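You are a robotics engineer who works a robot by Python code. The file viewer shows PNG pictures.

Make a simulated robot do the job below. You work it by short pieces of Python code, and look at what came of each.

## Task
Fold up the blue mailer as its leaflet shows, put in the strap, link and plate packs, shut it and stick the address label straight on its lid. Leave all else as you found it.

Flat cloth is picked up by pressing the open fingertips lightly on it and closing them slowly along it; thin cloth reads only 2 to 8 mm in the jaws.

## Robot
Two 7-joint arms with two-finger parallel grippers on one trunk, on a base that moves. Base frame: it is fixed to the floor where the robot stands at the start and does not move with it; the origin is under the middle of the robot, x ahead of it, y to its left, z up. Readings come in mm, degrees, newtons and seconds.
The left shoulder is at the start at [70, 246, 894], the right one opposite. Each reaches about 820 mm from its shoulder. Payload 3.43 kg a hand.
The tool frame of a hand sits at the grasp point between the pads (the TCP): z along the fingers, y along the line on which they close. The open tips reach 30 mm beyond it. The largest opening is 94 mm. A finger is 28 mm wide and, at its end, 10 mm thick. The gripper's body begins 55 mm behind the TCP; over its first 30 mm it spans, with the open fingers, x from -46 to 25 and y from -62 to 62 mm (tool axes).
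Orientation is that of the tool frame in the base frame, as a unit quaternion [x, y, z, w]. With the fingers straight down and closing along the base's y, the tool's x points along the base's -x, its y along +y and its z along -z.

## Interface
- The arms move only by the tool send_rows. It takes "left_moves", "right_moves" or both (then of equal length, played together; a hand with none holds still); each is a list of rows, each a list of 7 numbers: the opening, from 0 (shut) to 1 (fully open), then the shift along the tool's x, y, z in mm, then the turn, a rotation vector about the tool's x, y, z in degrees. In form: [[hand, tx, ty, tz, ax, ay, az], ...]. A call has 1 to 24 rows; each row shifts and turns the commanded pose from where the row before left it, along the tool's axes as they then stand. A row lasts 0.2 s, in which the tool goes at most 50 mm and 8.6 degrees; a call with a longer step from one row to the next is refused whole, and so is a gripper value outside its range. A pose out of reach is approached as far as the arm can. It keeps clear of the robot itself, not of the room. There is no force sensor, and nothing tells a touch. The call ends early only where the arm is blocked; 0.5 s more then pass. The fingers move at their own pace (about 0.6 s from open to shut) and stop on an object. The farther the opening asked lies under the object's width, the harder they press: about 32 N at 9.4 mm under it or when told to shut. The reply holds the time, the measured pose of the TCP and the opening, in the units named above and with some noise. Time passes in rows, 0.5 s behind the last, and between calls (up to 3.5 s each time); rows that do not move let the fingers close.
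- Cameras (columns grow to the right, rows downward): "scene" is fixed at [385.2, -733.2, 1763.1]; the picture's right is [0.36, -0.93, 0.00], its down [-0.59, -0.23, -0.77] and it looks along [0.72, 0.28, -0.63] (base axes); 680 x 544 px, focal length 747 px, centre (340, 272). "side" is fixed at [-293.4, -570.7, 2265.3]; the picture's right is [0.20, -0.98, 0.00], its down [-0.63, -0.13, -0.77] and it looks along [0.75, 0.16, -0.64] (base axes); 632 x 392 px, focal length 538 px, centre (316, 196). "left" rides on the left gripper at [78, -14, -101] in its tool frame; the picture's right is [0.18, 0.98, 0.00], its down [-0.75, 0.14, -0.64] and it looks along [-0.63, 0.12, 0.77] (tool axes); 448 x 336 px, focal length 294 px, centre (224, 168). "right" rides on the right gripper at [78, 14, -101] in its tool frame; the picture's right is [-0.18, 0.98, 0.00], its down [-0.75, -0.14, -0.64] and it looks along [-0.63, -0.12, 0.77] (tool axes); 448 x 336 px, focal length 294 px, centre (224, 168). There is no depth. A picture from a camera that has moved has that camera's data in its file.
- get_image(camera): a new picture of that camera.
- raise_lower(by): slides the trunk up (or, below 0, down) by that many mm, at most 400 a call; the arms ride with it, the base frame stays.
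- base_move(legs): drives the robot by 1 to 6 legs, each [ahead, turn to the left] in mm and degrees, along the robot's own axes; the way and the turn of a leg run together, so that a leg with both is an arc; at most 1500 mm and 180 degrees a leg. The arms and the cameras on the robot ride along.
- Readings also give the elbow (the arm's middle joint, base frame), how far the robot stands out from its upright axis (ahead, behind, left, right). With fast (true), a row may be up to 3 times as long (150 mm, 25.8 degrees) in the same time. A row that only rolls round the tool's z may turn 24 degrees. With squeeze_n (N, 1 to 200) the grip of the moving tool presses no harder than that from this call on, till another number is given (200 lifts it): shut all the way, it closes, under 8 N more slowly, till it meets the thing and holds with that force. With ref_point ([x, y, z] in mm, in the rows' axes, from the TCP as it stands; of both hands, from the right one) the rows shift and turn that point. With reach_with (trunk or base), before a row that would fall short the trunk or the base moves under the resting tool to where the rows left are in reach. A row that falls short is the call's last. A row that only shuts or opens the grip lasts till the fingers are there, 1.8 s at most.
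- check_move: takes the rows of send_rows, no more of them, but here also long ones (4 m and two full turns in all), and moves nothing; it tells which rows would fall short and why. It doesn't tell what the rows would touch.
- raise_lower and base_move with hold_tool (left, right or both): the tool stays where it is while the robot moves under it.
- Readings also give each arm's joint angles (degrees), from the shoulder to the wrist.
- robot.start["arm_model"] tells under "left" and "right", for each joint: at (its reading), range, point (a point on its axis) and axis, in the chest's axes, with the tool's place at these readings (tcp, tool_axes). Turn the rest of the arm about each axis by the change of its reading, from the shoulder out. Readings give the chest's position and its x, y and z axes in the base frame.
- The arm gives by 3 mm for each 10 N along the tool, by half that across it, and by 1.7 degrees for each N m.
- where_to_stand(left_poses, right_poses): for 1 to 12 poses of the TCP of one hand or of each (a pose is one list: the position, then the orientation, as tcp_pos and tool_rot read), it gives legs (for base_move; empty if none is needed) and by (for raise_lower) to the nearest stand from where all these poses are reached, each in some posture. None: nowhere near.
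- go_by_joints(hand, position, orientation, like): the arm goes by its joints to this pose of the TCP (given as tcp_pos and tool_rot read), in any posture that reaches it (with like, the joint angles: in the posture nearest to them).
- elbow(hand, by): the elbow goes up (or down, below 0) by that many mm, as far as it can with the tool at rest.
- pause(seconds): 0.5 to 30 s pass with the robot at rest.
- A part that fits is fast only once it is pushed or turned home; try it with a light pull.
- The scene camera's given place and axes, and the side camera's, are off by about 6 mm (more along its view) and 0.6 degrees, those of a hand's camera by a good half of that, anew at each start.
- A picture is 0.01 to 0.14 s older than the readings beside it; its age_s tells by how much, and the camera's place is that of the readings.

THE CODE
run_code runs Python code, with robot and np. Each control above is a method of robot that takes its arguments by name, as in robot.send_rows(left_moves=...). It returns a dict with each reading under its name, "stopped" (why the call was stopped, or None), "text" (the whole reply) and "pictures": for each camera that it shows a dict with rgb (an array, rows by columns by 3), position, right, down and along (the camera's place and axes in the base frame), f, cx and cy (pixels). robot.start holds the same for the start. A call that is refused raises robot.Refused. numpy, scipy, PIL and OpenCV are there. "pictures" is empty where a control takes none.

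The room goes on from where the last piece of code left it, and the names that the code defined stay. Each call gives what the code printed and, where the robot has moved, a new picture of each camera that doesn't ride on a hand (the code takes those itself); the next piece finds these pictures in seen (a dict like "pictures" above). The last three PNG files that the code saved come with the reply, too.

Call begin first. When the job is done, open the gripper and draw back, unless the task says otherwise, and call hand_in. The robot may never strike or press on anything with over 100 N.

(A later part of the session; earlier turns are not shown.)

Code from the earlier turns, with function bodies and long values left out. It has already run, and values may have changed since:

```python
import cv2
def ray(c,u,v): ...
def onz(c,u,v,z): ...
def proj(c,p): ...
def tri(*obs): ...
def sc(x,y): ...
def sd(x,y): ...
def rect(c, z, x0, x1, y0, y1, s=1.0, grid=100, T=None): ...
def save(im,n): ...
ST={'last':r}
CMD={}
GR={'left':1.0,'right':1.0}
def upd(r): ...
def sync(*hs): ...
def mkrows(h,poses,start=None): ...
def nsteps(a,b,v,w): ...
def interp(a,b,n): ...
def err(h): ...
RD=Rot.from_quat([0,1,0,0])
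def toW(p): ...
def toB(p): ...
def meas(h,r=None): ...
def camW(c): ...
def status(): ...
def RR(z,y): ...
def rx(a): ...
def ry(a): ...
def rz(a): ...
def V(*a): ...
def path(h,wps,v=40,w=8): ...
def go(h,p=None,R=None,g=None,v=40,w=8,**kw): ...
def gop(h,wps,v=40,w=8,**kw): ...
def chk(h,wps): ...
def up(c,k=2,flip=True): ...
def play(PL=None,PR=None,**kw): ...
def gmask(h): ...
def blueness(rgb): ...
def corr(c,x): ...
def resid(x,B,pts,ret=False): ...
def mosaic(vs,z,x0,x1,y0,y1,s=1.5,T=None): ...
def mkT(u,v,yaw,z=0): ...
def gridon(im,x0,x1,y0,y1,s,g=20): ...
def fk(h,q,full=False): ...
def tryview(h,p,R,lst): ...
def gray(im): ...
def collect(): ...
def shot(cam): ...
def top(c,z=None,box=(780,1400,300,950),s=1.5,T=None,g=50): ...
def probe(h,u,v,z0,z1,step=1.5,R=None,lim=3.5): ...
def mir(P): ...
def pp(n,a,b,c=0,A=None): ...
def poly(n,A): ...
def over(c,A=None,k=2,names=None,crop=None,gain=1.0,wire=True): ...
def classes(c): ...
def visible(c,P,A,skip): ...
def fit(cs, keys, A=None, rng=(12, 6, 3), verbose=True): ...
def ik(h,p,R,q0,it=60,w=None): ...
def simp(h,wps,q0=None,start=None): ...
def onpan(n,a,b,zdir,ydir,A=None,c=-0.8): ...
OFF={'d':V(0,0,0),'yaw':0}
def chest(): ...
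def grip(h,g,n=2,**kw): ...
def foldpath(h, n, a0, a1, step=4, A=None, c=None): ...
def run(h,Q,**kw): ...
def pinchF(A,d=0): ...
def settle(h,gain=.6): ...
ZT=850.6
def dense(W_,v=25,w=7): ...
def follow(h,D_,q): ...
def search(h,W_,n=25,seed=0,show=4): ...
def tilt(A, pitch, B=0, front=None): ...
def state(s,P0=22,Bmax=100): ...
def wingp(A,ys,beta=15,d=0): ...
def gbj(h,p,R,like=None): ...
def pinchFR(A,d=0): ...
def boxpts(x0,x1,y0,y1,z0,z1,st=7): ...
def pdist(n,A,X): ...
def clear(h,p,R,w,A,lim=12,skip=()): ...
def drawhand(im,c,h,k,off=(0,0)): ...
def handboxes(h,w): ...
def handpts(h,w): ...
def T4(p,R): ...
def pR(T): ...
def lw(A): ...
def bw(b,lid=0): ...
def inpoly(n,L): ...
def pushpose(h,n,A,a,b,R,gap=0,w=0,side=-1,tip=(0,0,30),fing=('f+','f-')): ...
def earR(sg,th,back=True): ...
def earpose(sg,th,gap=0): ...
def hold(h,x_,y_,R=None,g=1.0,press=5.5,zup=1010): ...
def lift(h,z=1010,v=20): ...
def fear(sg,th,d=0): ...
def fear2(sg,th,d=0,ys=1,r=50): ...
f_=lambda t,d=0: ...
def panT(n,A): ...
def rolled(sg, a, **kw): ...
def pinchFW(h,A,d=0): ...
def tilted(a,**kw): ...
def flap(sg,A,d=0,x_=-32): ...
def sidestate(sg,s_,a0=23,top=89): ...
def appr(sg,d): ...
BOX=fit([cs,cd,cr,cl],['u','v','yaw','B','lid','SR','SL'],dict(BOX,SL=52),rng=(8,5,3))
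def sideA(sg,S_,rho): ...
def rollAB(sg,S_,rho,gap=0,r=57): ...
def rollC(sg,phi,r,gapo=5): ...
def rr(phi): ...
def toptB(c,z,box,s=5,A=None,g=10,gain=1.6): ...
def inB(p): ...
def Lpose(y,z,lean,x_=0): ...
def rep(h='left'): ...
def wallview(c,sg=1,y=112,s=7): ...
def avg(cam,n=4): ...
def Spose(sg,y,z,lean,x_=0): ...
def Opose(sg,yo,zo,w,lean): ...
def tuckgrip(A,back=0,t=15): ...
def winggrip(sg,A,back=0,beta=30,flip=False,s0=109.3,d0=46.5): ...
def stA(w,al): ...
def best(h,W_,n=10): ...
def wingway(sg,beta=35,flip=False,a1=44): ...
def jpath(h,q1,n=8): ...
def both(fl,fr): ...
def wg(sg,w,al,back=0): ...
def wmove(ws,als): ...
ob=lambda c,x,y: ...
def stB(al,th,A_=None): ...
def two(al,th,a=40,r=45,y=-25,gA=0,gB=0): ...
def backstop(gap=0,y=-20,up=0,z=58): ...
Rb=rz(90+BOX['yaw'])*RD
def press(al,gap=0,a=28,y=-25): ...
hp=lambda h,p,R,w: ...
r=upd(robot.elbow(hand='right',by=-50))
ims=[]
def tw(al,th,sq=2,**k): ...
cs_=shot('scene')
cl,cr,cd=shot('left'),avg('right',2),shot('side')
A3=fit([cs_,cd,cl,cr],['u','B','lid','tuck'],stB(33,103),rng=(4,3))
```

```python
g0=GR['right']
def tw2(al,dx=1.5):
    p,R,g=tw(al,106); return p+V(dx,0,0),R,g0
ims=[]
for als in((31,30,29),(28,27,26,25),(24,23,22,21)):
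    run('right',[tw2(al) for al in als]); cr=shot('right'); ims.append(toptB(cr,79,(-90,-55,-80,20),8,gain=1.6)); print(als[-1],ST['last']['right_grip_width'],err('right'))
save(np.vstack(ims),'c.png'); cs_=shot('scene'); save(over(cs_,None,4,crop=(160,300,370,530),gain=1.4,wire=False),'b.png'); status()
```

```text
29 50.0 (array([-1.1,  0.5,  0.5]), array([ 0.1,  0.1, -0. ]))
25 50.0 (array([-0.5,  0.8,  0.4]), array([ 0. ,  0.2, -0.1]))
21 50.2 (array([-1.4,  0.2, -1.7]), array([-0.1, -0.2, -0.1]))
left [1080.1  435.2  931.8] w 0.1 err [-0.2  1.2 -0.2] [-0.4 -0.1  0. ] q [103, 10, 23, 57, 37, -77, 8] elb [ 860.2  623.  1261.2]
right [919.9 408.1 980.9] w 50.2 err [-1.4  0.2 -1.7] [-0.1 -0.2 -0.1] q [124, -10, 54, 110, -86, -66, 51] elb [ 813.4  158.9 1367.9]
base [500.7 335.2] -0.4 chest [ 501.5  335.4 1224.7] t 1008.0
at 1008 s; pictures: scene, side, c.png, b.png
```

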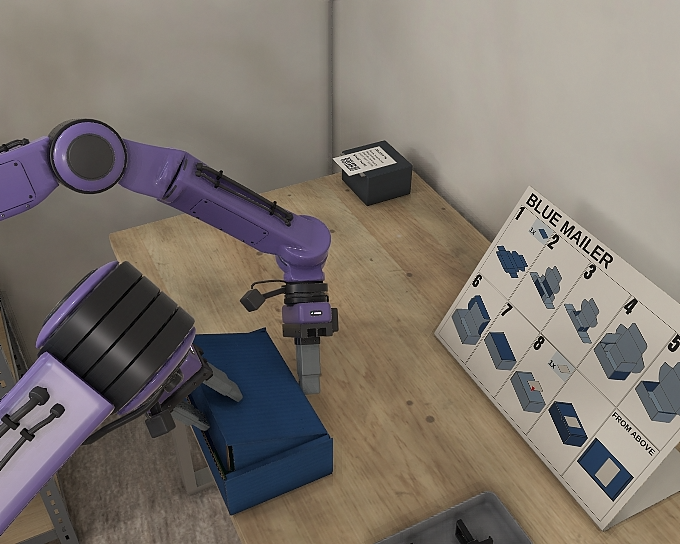

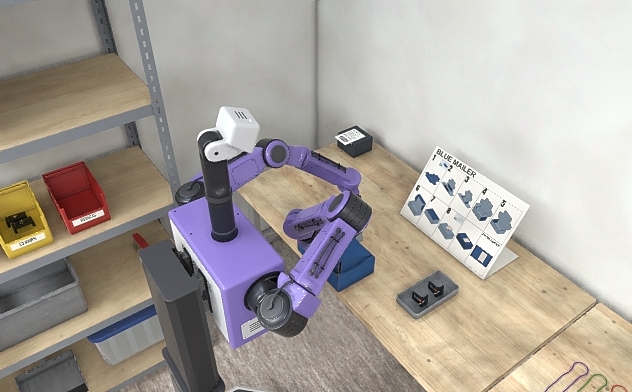

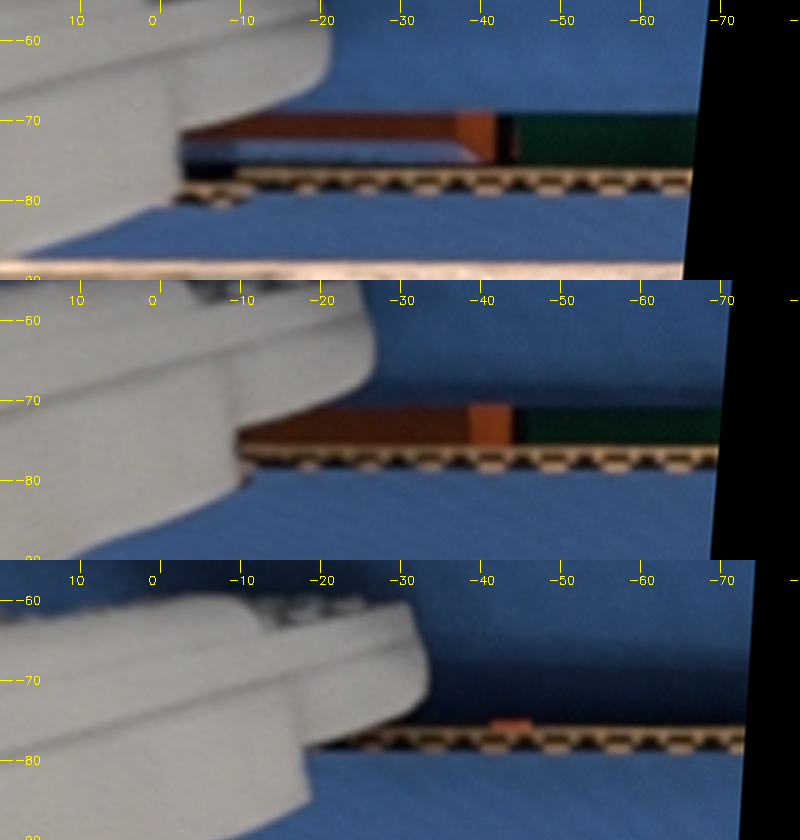

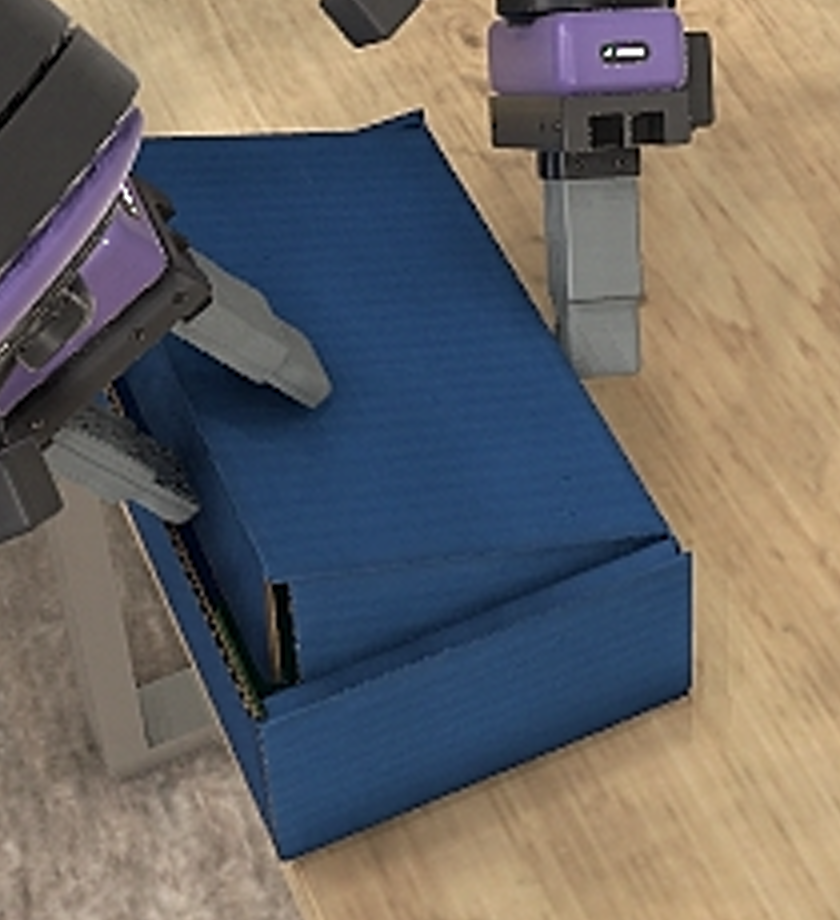

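```python
def poseA(al,e,w,a=40,y=-25):
    PA=pp('lid',306.5-a,y,-2.8,stB(al,100))+V(1.5,0,0); Ry=rz(BOX['yaw']); e_=np.radians(e)
    yv=Ry.apply([-np.cos(e_),0,np.sin(e_)]); zv=np.cross(Ry.apply([0,-1,0]),yv)
    return PA+yv*w/2-30*zv,RR(zv,yv),w/94
p,R=CMD['right']; e0=np.degrees(np.arcsin(R.apply([0,1,0])[2])); print(e0,poseA(21,e0,49.6)[0]-p)
run('right',[poseA(21,e,49.6)[:2]+(g0,) for e in np.linspace(e0,-8,9)[1:]]); print(err('right'))
Q=[]
for w in(58,66,74): Q+=[poseA(20.5,-8,w)]*2
run('right',Q); cs_=shot('scene'); i1=over(cs_,None,3,crop=(160,300,370,530),gain=1.4,wire=False)
for als in(np.linspace(20,10,6)[1:],np.linspace(10,3,5)[1:]):
    run('right',[poseA(al,-6,74) for al in als]); print(als[-1],err('right'),err('left'))
cs_=shot('scene'); save(np.hstack([i1,over(cs_,None,3,crop=(160,300,370,530),gain=1.4,wire=False)]),'b.png'); save(over(shot('right'),stB(4,92),2,gain=1.4),'a.png')
```

```text
-33.77353178871153 [0.8 0.  0.6]
(array([-0.2,  0.6,  0.1]), array([ 0.2,  0. , -0. ]))
10.0 (array([-1.8, -0.1,  1.4]), array([ 0.1, -0.4,  0. ])) (array([-0.2,  0.8,  0.5]), array([-0.4,  0.1, -0. ]))
3.0 (array([-1.2,  0.2, -0.3]), array([-0. , -0.4, -0.1])) (array([-0.2,  0.6,  0.6]), array([-0.4,  0.1, -0. ]))
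at 1014 s; pictures: scene, side, b.png, a.png
```

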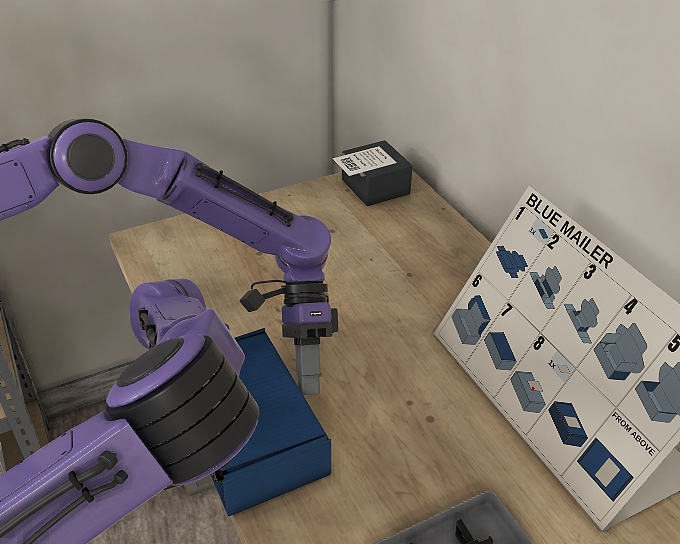

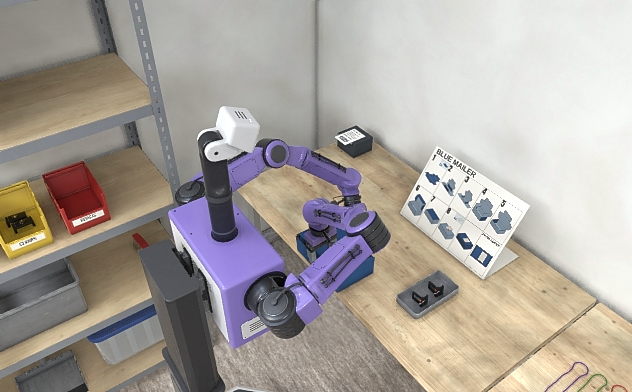

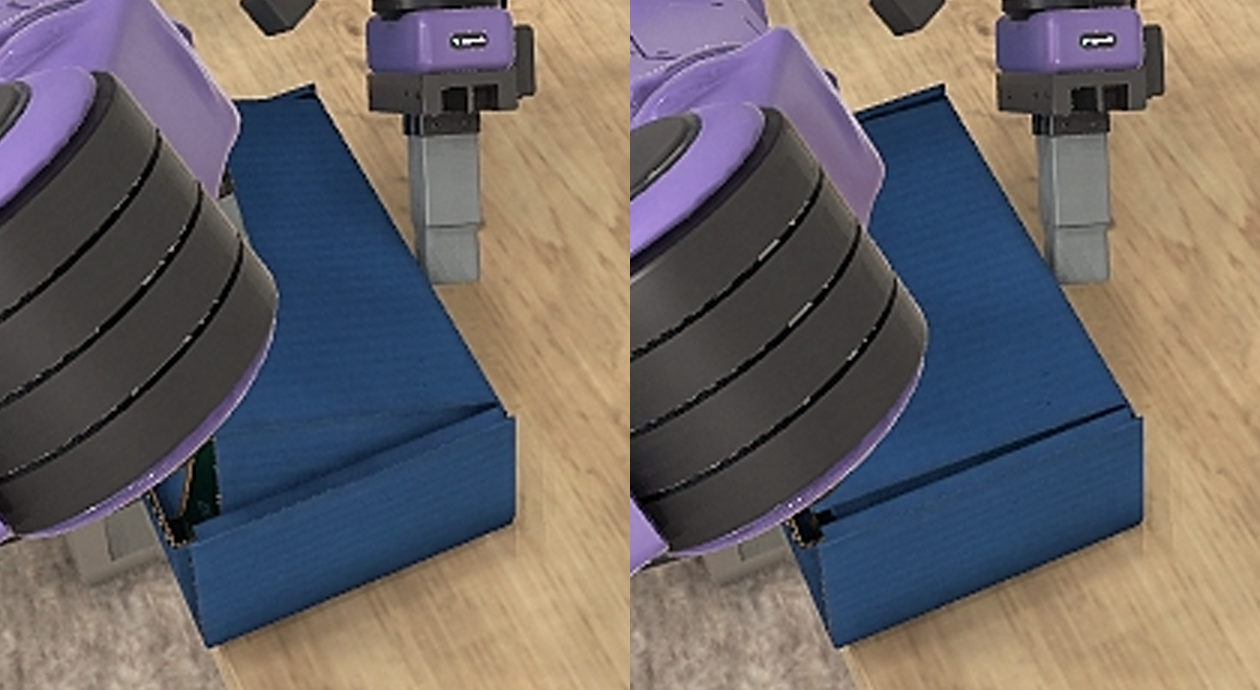

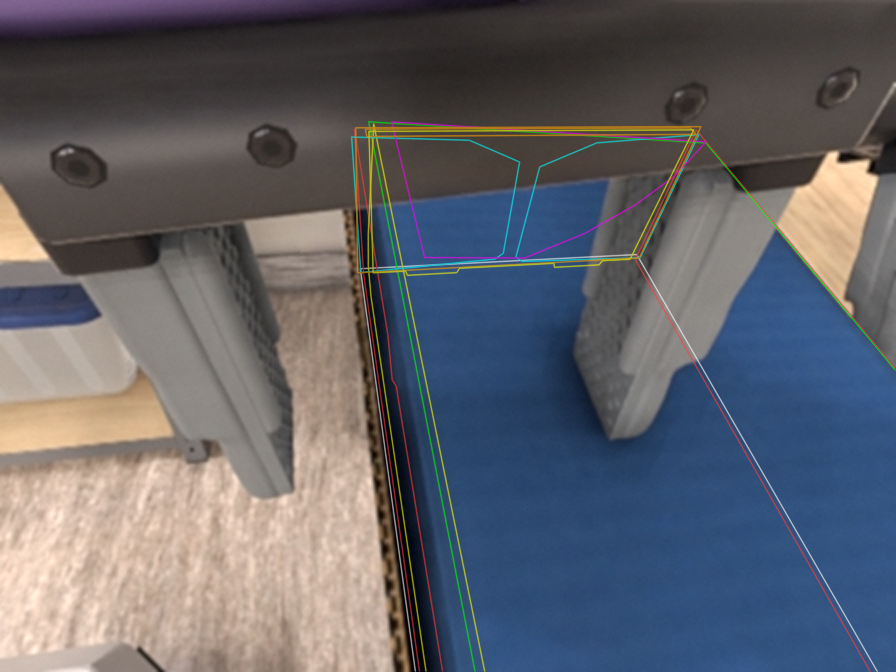

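```python
for al in(1.5,0,-1.2,-2.4):
    go('right',*poseA(al,-6,74),v=1.5); p,R=meas('right'); print(al,err('right')[0],'A tip',inB(p+R.apply([0,-37,30])))
i0=toptB(shot('right'),79,(-100,-50,-80,20),8,gain=1.6)
go('right',CMD['right'][0]+V(0,0,12),v=2); go('right',CMD['right'][0]+V(0,0,50),v=15); go('right',[930,260,1030],Rb,1.0); settle('right')
cs_=shot('scene'); cl,cr,cd=shot('left'),avg('right',2),shot('side')
A3=fit([cs_,cd,cl,cr],['u','v','yaw','B','lid','F'],dict(stB(1,88),F=85,wL=87,wR=87),rng=(5,3))
save(np.hstack([over(cr,A3,2,gain=1.4),over(cr,A3,2,gain=1.4,wire=False)]),'a.png'); save(over(cs_,A3,4,crop=(160,300,370,530),gain=1.4,wire=False),'b.png'); save(i0,'c.png')
```

```text
1.5 [-0.8  1.   0.3] A tip [-33.1 -24.1  82.5]
0 [-0.8 -0.7 -0.8] A tip [-33.2 -25.8  78.5]
-1.2 [-1.1  0.5  1.2] A tip [-33.5 -24.5  78. ]
-2.4 [-1.   0.5  0.2] A tip [-33.4 -24.6  74.8]
fit n 238 med 0.26 {'u': (981.9, 0.4), 'v': (433.2, 0.2), 'yaw': (0.5, 0.1), 'B': (89.8, 0.3), 'lid': (67.1, 1.2), 'F': (84.7, 0.6)}
at 1022 s; pictures: scene, side, a.png, b.png, c.png
```

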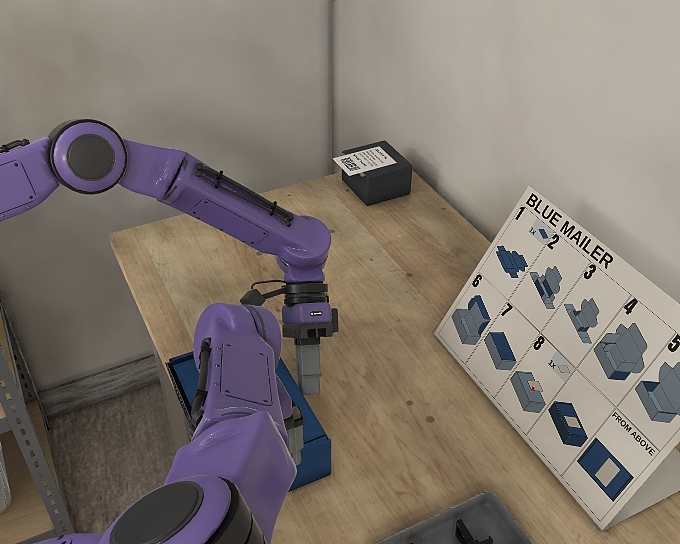

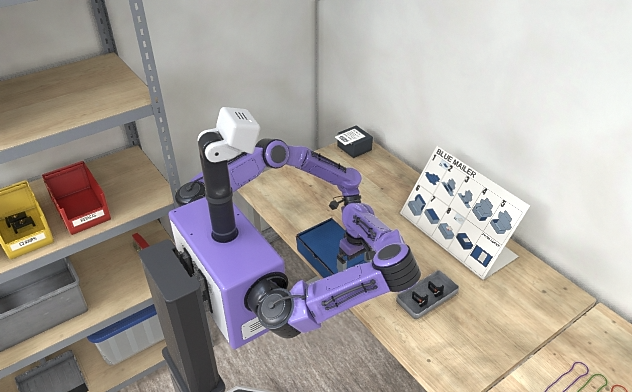

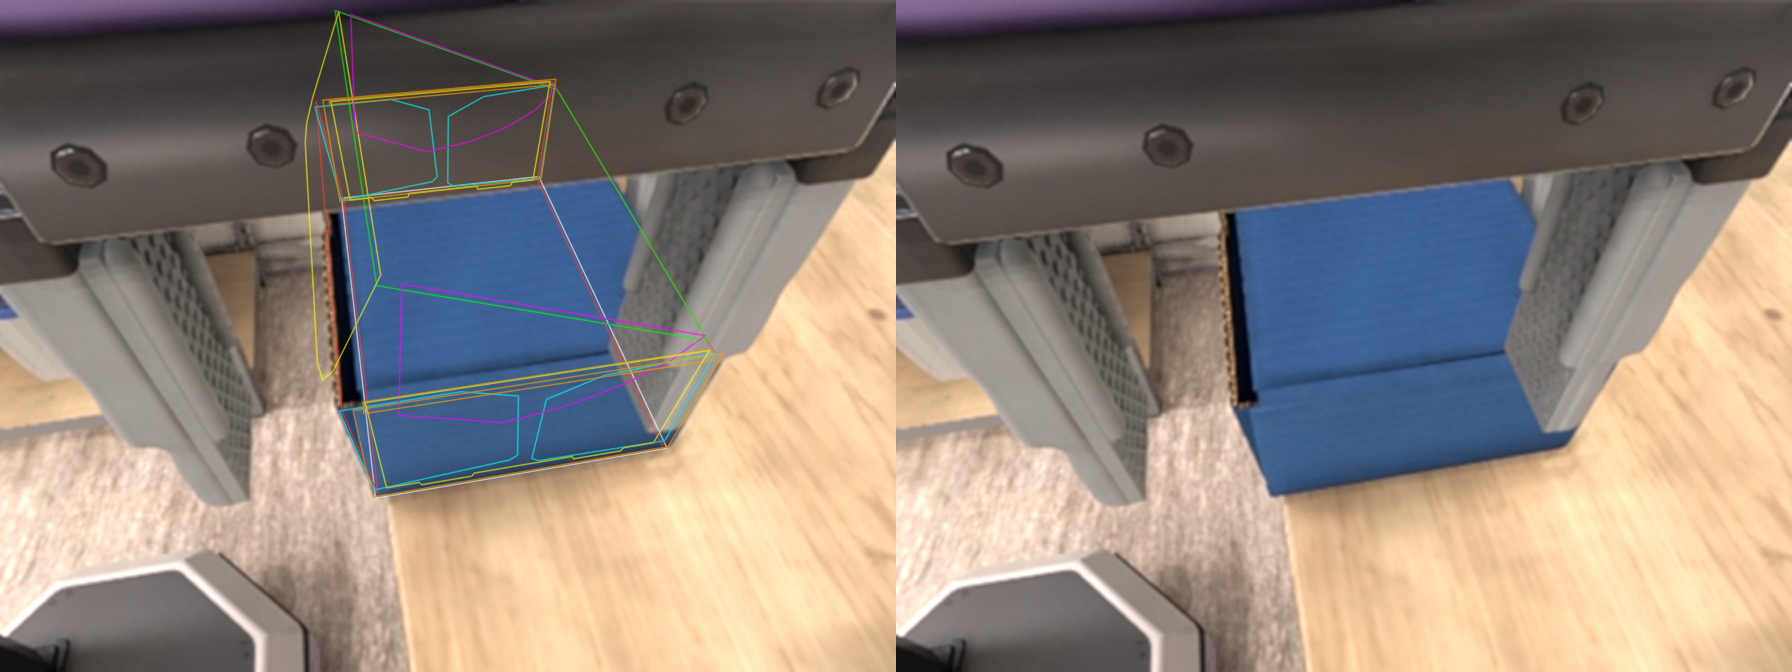

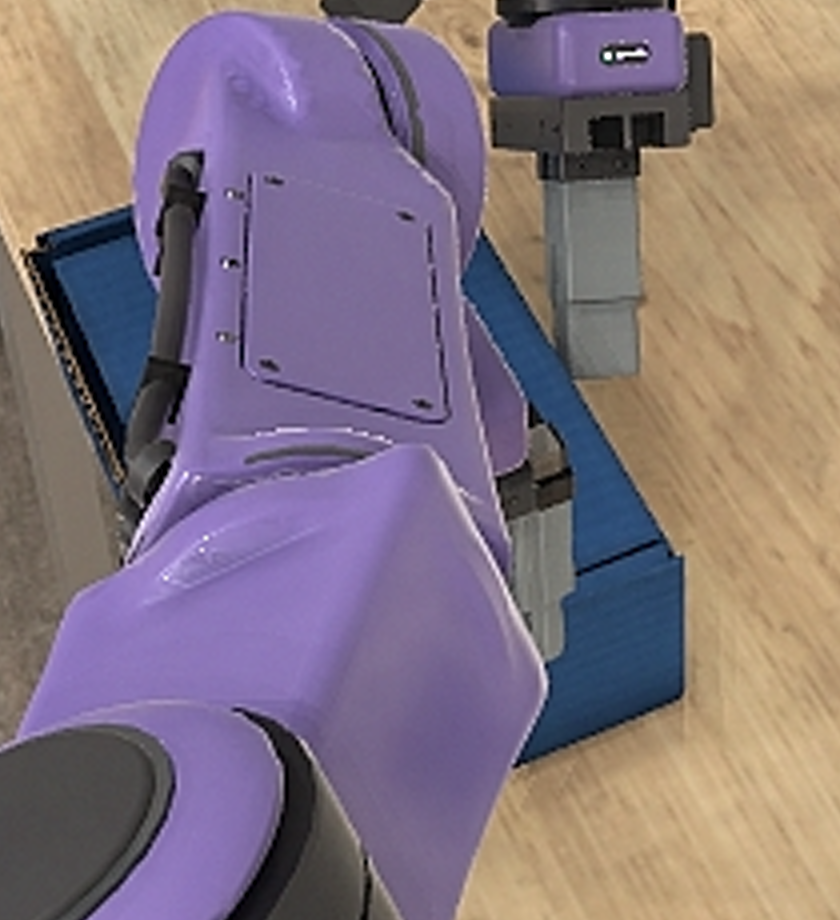

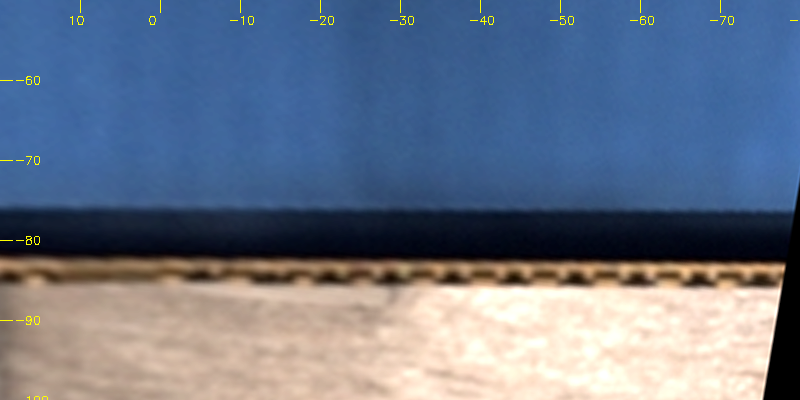

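```python
BOX.update(u=982,v=433.2,yaw=.5,B=89.8,lid=90.2,tuck=88,F=85,wL=87,wR=87)
go('right',pp('base',-115,-35,160),Rb,0); go('right',pp('base',-106,-35,92),v=15); settle('right')
for x_ in(-97,-93,-90,-88,-86.5):
    go('right',pp('base',x_,-35,92),v=2); p,R=meas('right'); print(x_,err('right')[0],err('left')[0])
i0=toptB(shot('right'),79,(-100,-50,-100,0),8,gain=1.6)
go('right',pp('base',-104,-35,92),v=3); go('right',pp('base',-104,-35,150),v=15); go('right',pp('base',-70,-35,150),g=1.0); settle('right')
i1=toptB(avg('right',2),79,(-100,-50,-100,0),8,gain=1.6)
save(np.vstack([i0,i1]),'c.png')
go('left',*backstop(20),v=5); go('left',*backstop(30,20,110),v=20); go('left',[1000,680,1080],RD,1.0)
go('right',[900,130,1080],rz(60)*RD)
save(over(shot('scene'),None,4,crop=(150,300,370,530),gain=1.4,wire=False),'b.png')
```

```text
-97 [ 0.9 -0.  -2.2] [0.1 0.7 0.3]
-93 [-0.9 -0.4  0.2] [0.1 0.6 0.4]
-90 [-2.2  0.9 -1.9] [0.1 0.6 0.4]
-88 [ 0.2  0.6 -0.8] [0.1 0.5 0.6]
-86.5 [-1.5 -1.1 -2.7] [0.1 0.7 0.5]
at 1041 s; pictures: scene, side, c.png, b.png
```

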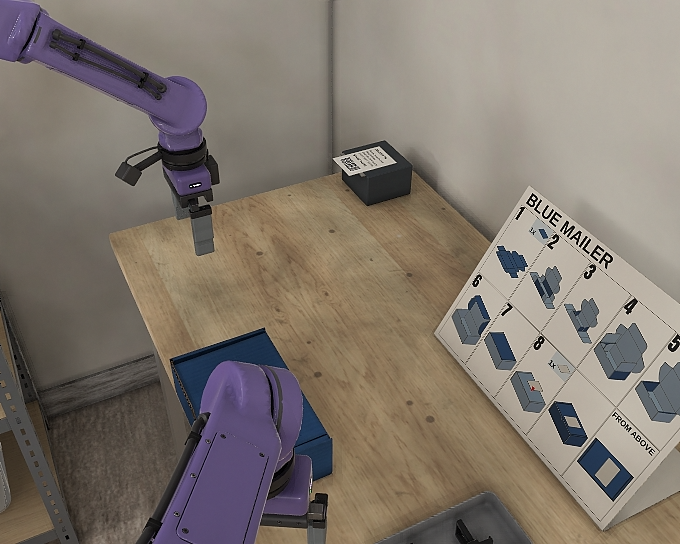

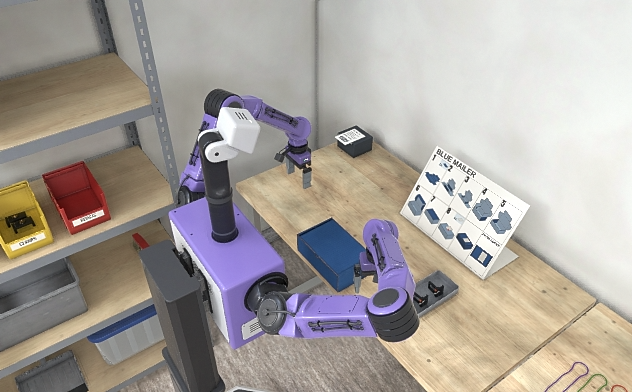

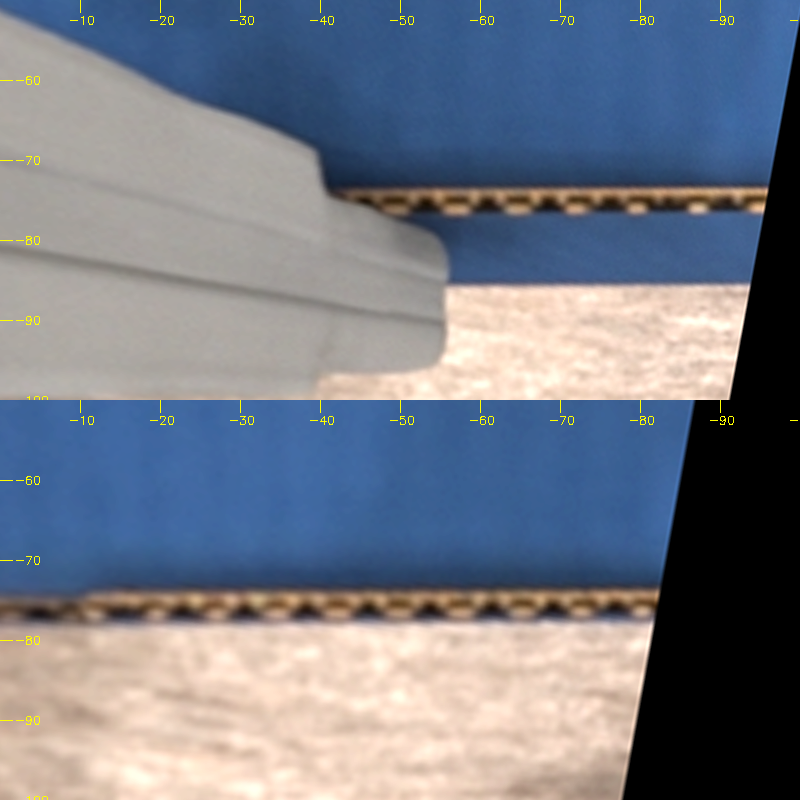

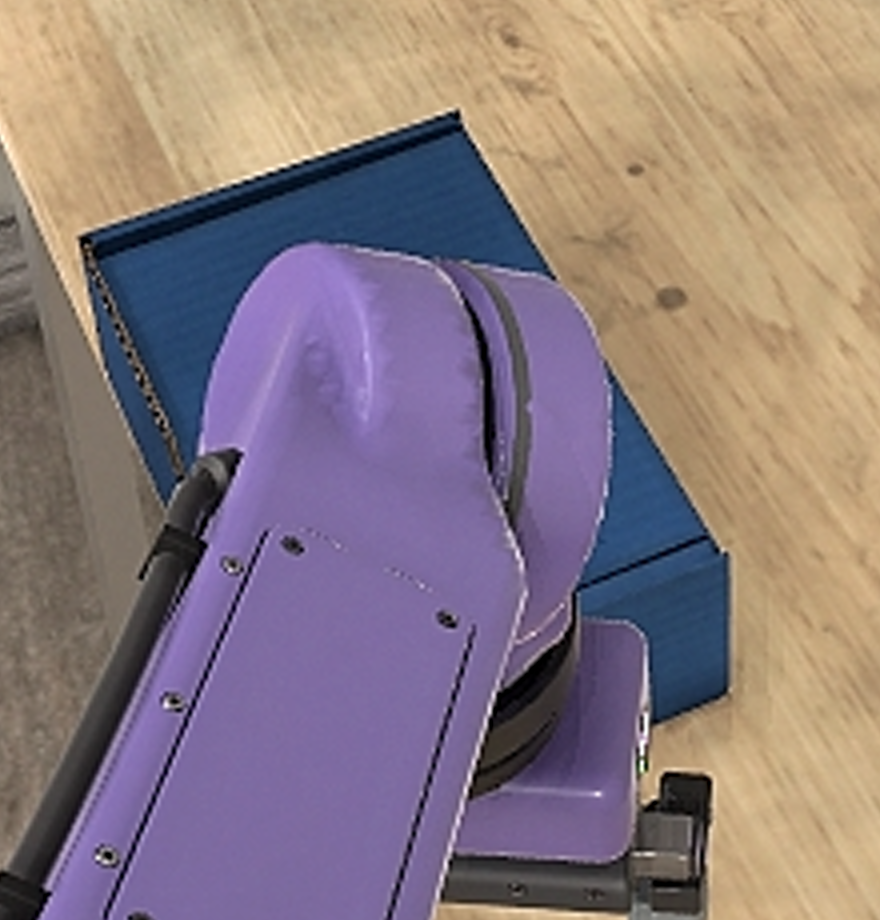

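```python
R=ry(-36)*RD
W_=[(V(1050,130,1060),rz(20)*ry(-15)*RD,1.0),(V(1265,150,985),R)]
x_=chk('right',W_)['text']; print(x_); simp('right',W_)
print(W_[1][0]+R.apply([87,14,-108]))
gop('right',W_,v=25,w=7); settle('right'); cA=avg('right',4)
W_=[(V(1262,235,985),R)]; x_=chk('right',W_)['text']; print(x_)
gop('right',W_,v=20); settle('right'); cB=avg('right',4)
save(over(cA,None,3,wire=False),'a.png'); save(over(cB,None,3,wire=False),'b.png'); save(over(shot('scene'),None,4,crop=(150,300,370,530),gain=1.4,wire=False),'c.png')
```

```text
every row is in reach
[1050, 130, 1060] q [129, 42, 44, 104, -55, -65, 46] e 0.0 elb [760, -90, 1353]
[1265, 150, 985] q [100, 14, 47, 49, -67, -42, 51] e 0.0 elb [856, 41, 1252]
[1131.1  164.  1021.2]
every row is in reach
at 1048 s; pictures: scene, side, a.png, b.png, c.png
```

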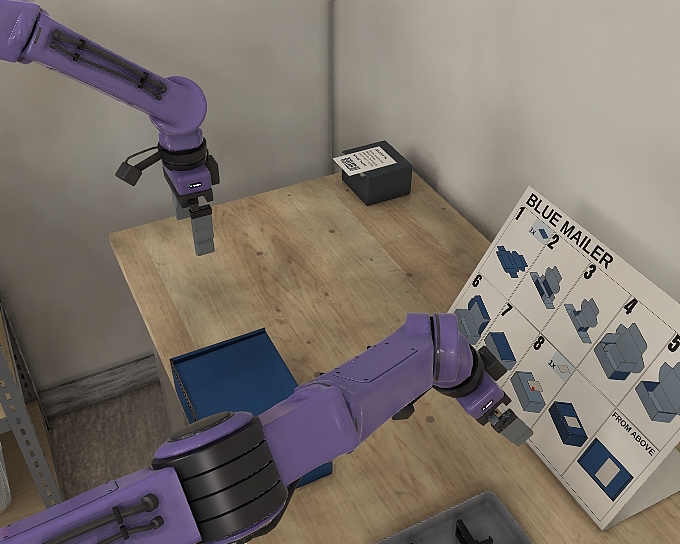

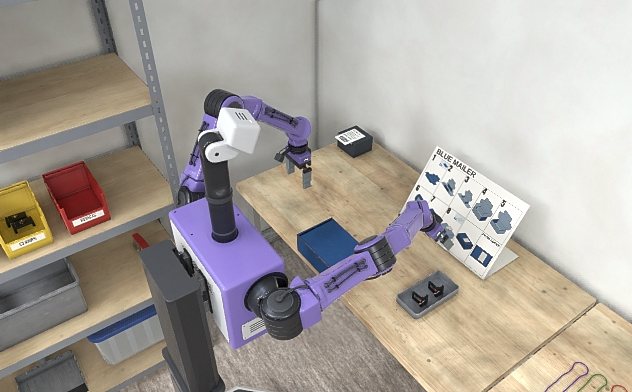

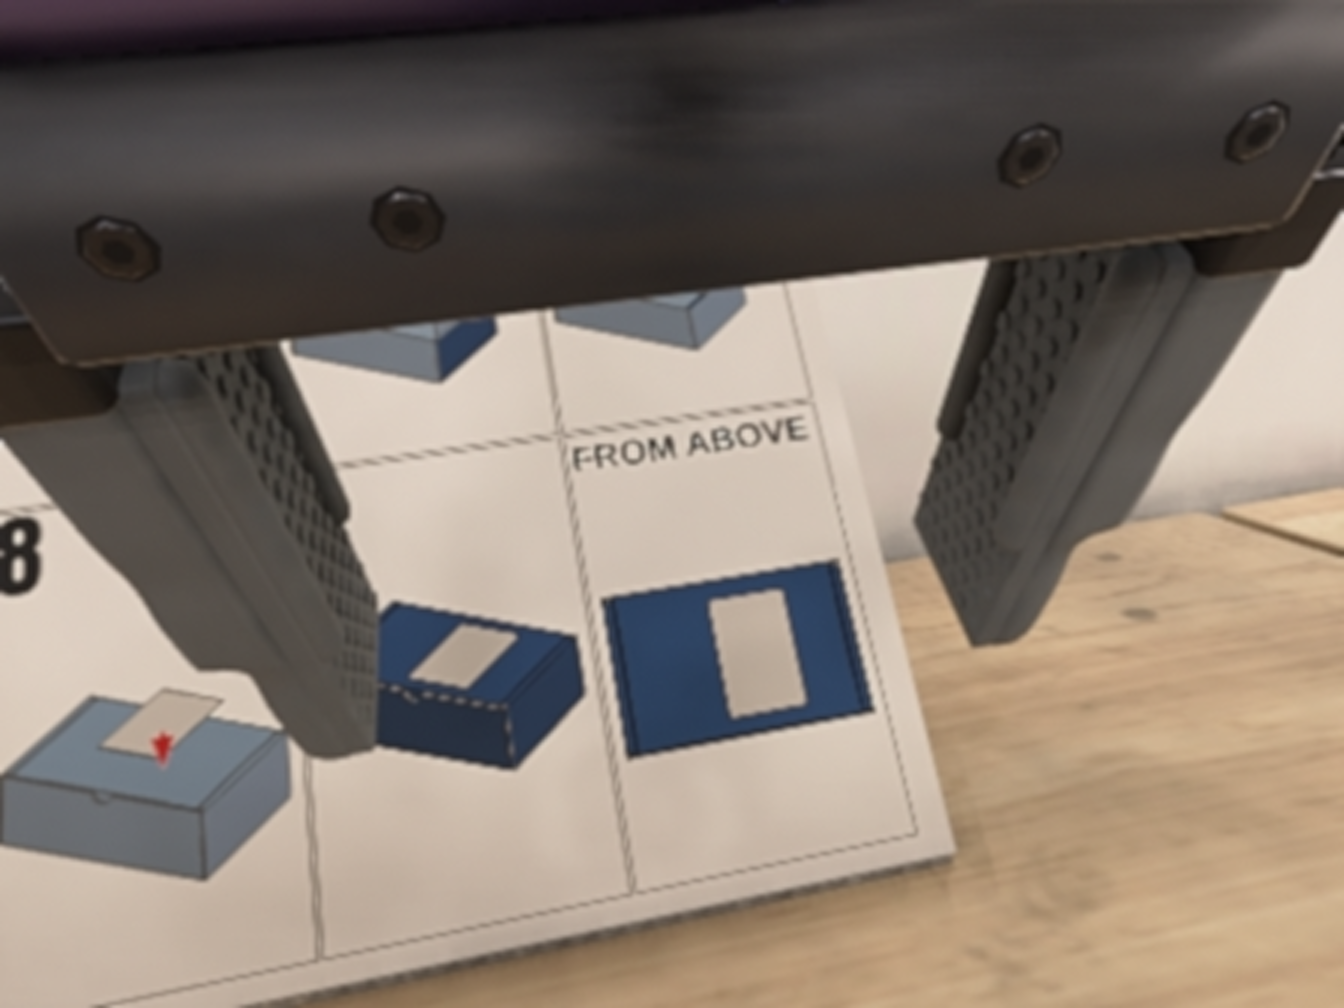

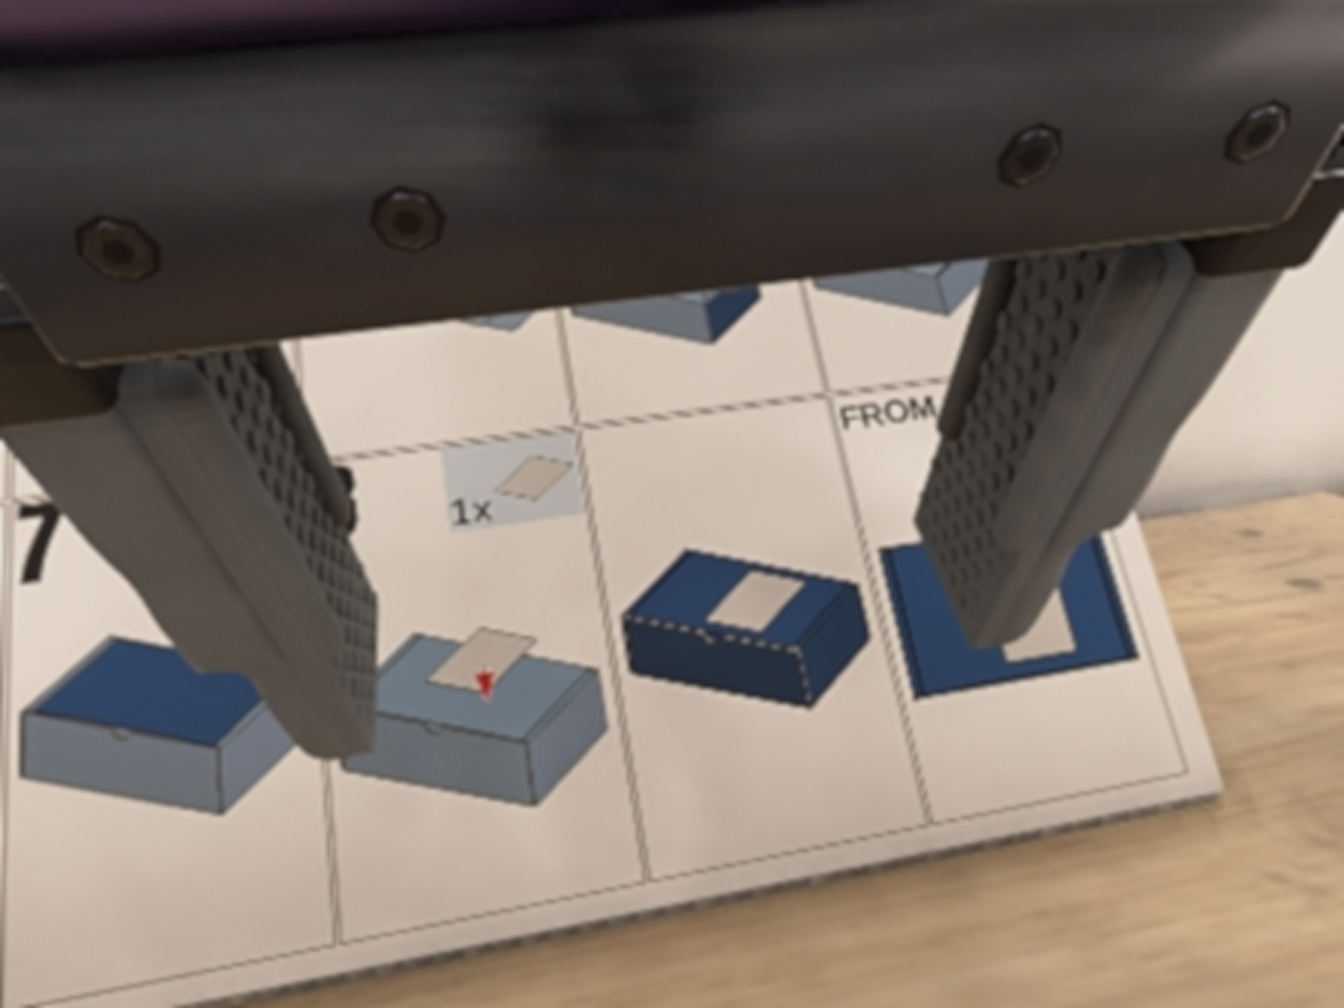

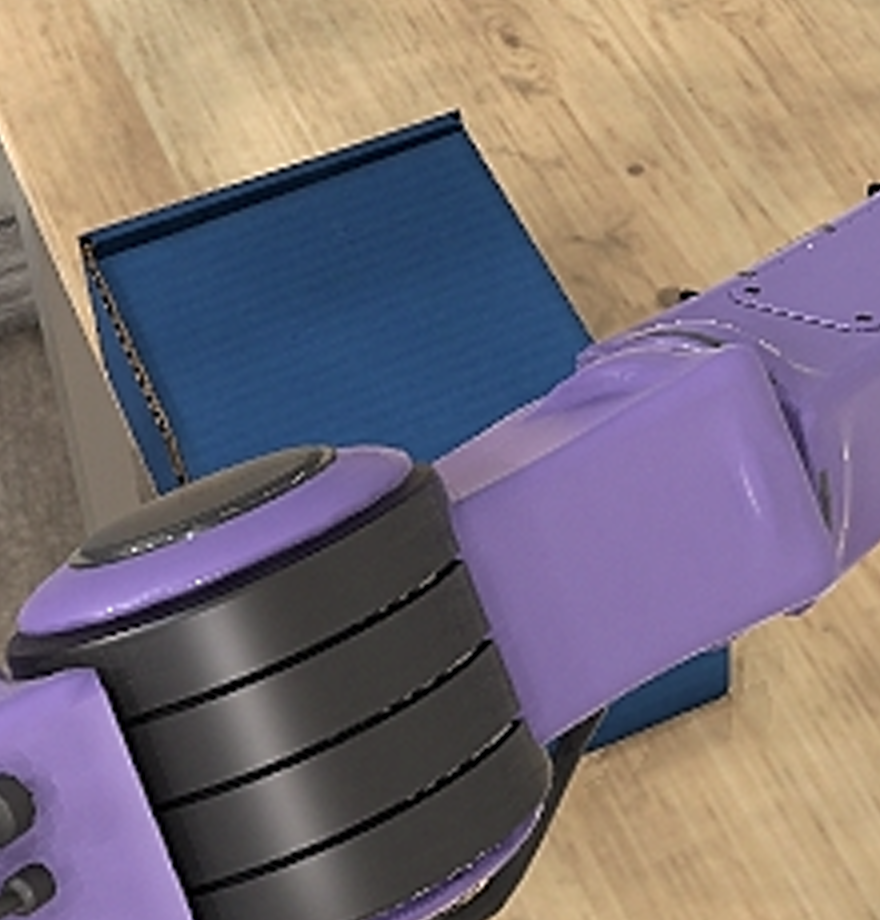

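```python
H=cv2.getPerspectiveTransform(np.float32([(602,600),(837,559),(874,711),(629,758)]),np.float32([(78,122),(78,-122),(-78,-122),(-78,122)]))
L=cv2.perspectiveTransform(np.float32([[(708,599),(784,586),(808,707),(730,721)]]),H)[0]; print(L,L.mean(0))
im=over(cA,None,3,wire=False); M=np.array([[0,-3,450],[-3,0,300],[0,0,1.]])@H
save(cv2.warpPerspective(im,M,(900,600),flags=cv2.INTER_CUBIC),'a.png')
go('right',[1100,150,1060],ry(-20)*RD,v=25); go('right',[860,60,1080],RD)
cs_=avg('scene',3); cd=avg('side',3)
save(np.hstack([over(cs_,None,8,crop=(320,130,430,215),wire=False),over(cd,None,8,crop=(315,100,395,185),wire=False)]),'b.png')
```

```text
[[ 60.3  17. ]
 [ 59.9 -61.8]
 [-62.4 -58.6]
 [-61.6  19.6]] [ -0.9 -21. ]
at 1053 s; pictures: scene, side, a.png, b.png
```

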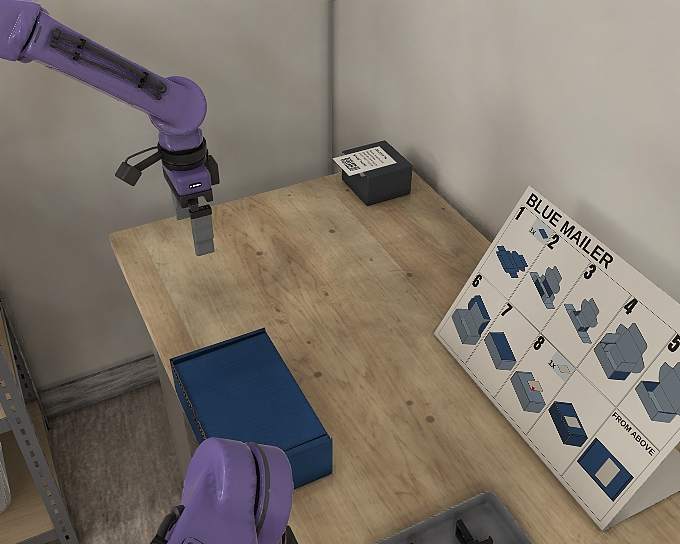

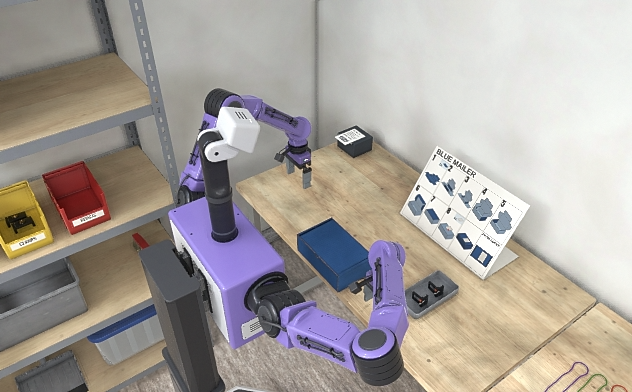

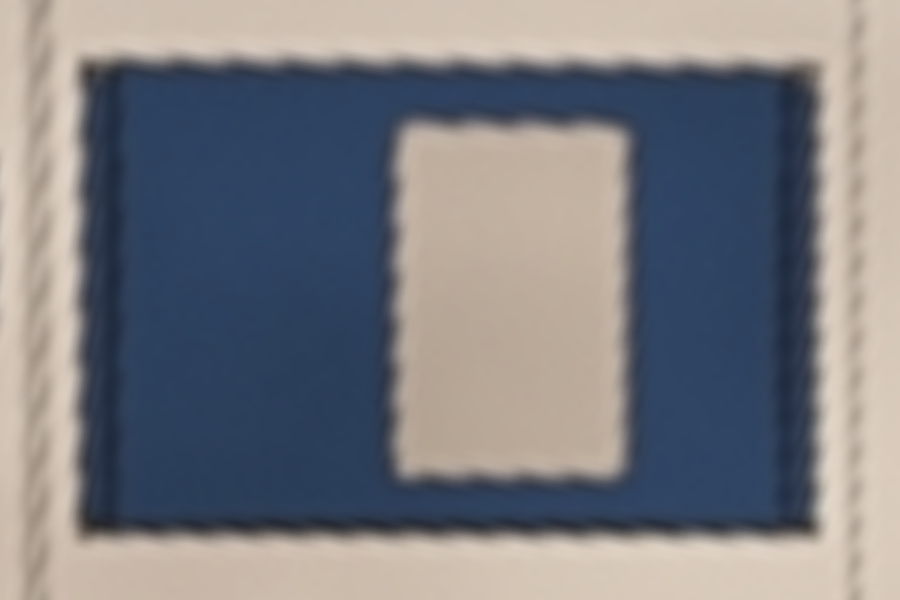

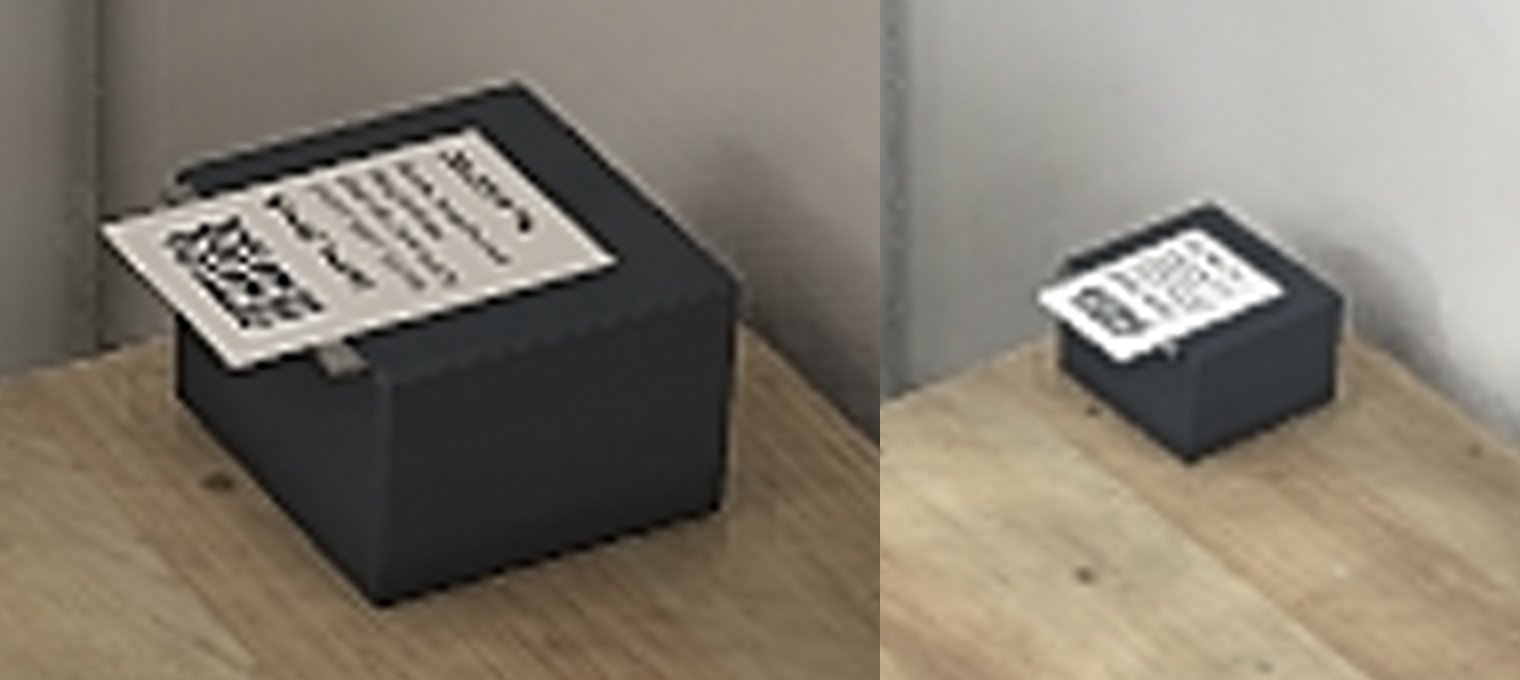

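```python
sp=[(102,226),(477,130),(614,262),(234,370)]; dp=[(1037,292),(1201,227),(1285,292),(1120,362)]
LC=[]
for (a,b),(c_,d_) in zip(sp,dp):
    p_,res=tri((cs_,320+a/8,130+b/8),(cd,315+(c_-880)/8,100+d_/8)); LC.append(p_); print(p_,res,onz(cs_,320+a/8,130+b/8,925))
for a,b in((385,607),(720,512),(178,400)): print('foot',onz(cs_,320+a/8,130+b/8,ZT))
Rh=ry(-90)*RD; print(Rh.apply([0,0,1]),Rh.apply([1,0,0]))
for d_ in((170,0,-150),(170,0,-60),(180,90,-100)):
    OFF['d']=V(*d_)
    for nm,zd,yd in(('cam right',(1,0,0),(0,0,-1)),('cam left',(1,0,0),(0,0,1))):
        R=RR(V(*zd),V(*yd)); print(d_,nm,R.apply([1,0,0])); search('left',[(V(1290,945,960),R),(V(1300,945,927),R),(V(1378,945,927),R)],16,show=2)
OFF['d']=V(0,0,0)
```

```text
[1383.   986.6  928.5] [0.8, 0.8] [1384.7  990.8  925. ]
[1494.1  982.   933. ] [0.8, 0.8] [1499.9  992.9  925. ]
[1492.6  903.6  933.8] [0.2, 0.2] [1500.3  916.3  925. ]
[1385.   911.9  924.4] [0.3, 0.3] [1384.9  911.4  925. ]
foot [1422.5  893.9  850.6]
foot [1526.5  895.4  850.6]
foot [1417.1 1009.   850.6]
[ 1.  0. -0.] [-0.  0. -1.]
(170, 0, -150) cam right [ 0. -1.  0.]
 margin 46 q0 [65, 86, 97, 78, 71, -22, -59] q1 [71, 64, 91, 48, 58, -28, -42] elb z min 1026
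 margin 46 q0 [121, 84, 36, 78, 82, -27, -62] q1 [97, 58, 38, 48, 100, -41, -47] elb z min 1074
(170, 0, -150) cam left [0. 1. 0.]
 margin 46 q0 [107, 85, 52, 78, -115, 25, -74] q1 [93, 60, 48, 48, -107, 38, -67] elb z min 1066
 margin 46 q0 [122, 84, 35, 78, -111, 27, -76] q1 [99, 56, 34, 48, -99, 43, -68] elb z min 1078
(170, 0, -60) cam right [ 0. -1.  0.]
 margin 22 q0 [100, 73, 36, 68, 103, -48, -61] q1 [74, 45, 40, 24, 110, -52, -35] elb z min 1083
 margin 22 q0 [52, 78, 99, 68, -118, 35, 101] q1 [62, 49, 89, 24, -138, 43, 123] elb z min 1065
(170, 0, -60) cam left [0. 1. 0.]
 margin 21 q0 [90, 76, 52, 68, 96, -43, 118] q1 [71, 46, 51, 23, 100, -50, 144] elb z min 1079
 margin 21 q0 [104, 71, 30, 68, 107, -50, 120] q1 [74, 44, 35, 23, 114, -53, 145] elb z min 1083
(180, 90, -100) cam right [ 0. -1.  0.]
 margin 51 q0 [111, 84, 40, 93, -82, 35, 67] q1 [97, 59, 39, 68, -80, 45, 81] elb z min 1122
 margin 51 q0 [111, 84, 40, 93, -82, 35, 67] q1 [97, 59, 39, 68, -80, 45, 81] elb z min 1122
(180, 90, -100) cam left [0. 1. 0.]
 margin 51 q0 [116, 84, 35, 93, -82, 36, -113] q1 [100, 58, 35, 68, -78, 46, -99] elb z min 1125
 margin 51 q0 [107, 85, 44, 93, -82, 34, -113] q1 [96, 60, 43, 68, -81, 43, -100] elb z min 1120
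at 1053 s; pictures: none, as the robot has not moved
```

```python
go('right',[830,0,1170],ry(-25)*RD); go('left',[1000,700,1170],ry(-30)*RD)
r=upd(robot.base_move(legs=[[172,0]])); print(r['stopped']); sync()
r=upd(robot.raise_lower(by=-140)); print(r['stopped']); sync(); status()
R=rz(8)*ry(-35)*RD; W_=[(V(1325,935,1000),R,1.0)]
x_=chk('left',W_)['text']; print(x_); simp('left',W_)
if 'short' not in x_:
    gop('left',W_,v=25); settle('left'); c1=avg('left',3); save(over(c1,None,3,wire=False),'a.png'); save(top(c1,927,(1360,1560,870,1030),5,g=20),'b.png'); status()
```

```text
EXTRA {'right hand out of reach, approached as far as the arm can': 'row 3 (row 3: joint 4 at its end (1 is at the shoulder); short by 17.0 mm and 4.0 degrees)'}
STOPPED None
left [ 997.8  682.4 1078.8] w 94.0 err [-2.2  2.4 -1.2] [-0.2  0.3  0.2] q [153, 12, -9, 102, 7, -58, 8] elb [ 730.2  644.7 1465.3]
right [ 845.3   23.3 1134.3] w 93.9 err [0. 0. 0.] [0. 0. 0.] q [167, 101, 36, 144, -42, -129, 95] elb [ 582.5 -198.2 1185.6]
base [500.7 335.2] -0.4 chest [ 500.8  337.  1228.7] t 1053.7
Traceback (most recent call last):
  File "code150", line 1, in <module>
    go('right',[830,0,1170],ry(-25)*RD); go('left',[1000,700,1170],ry(-30)*RD)
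    ~~^^^^^^^^^^^^^^^^^^^^^^^^^^^^^^^^^
  File "code6", line 36, in go
    return play(**{'PL' if h=='left' else 'PR':Q},**kw)
  File "code12", line 15, in play
    print('STOPPED',r['stopped']); sync(*[h for h,Q in(('left',PL),('right',PR)) if Q]); status(); raise RuntimeError('stopped')
                                                                                                   ^^^^^^^^^^^^^^^^^^^^^^^^^^^^^
RuntimeError: stopped
at 1054 s; pictures: scene, side
```

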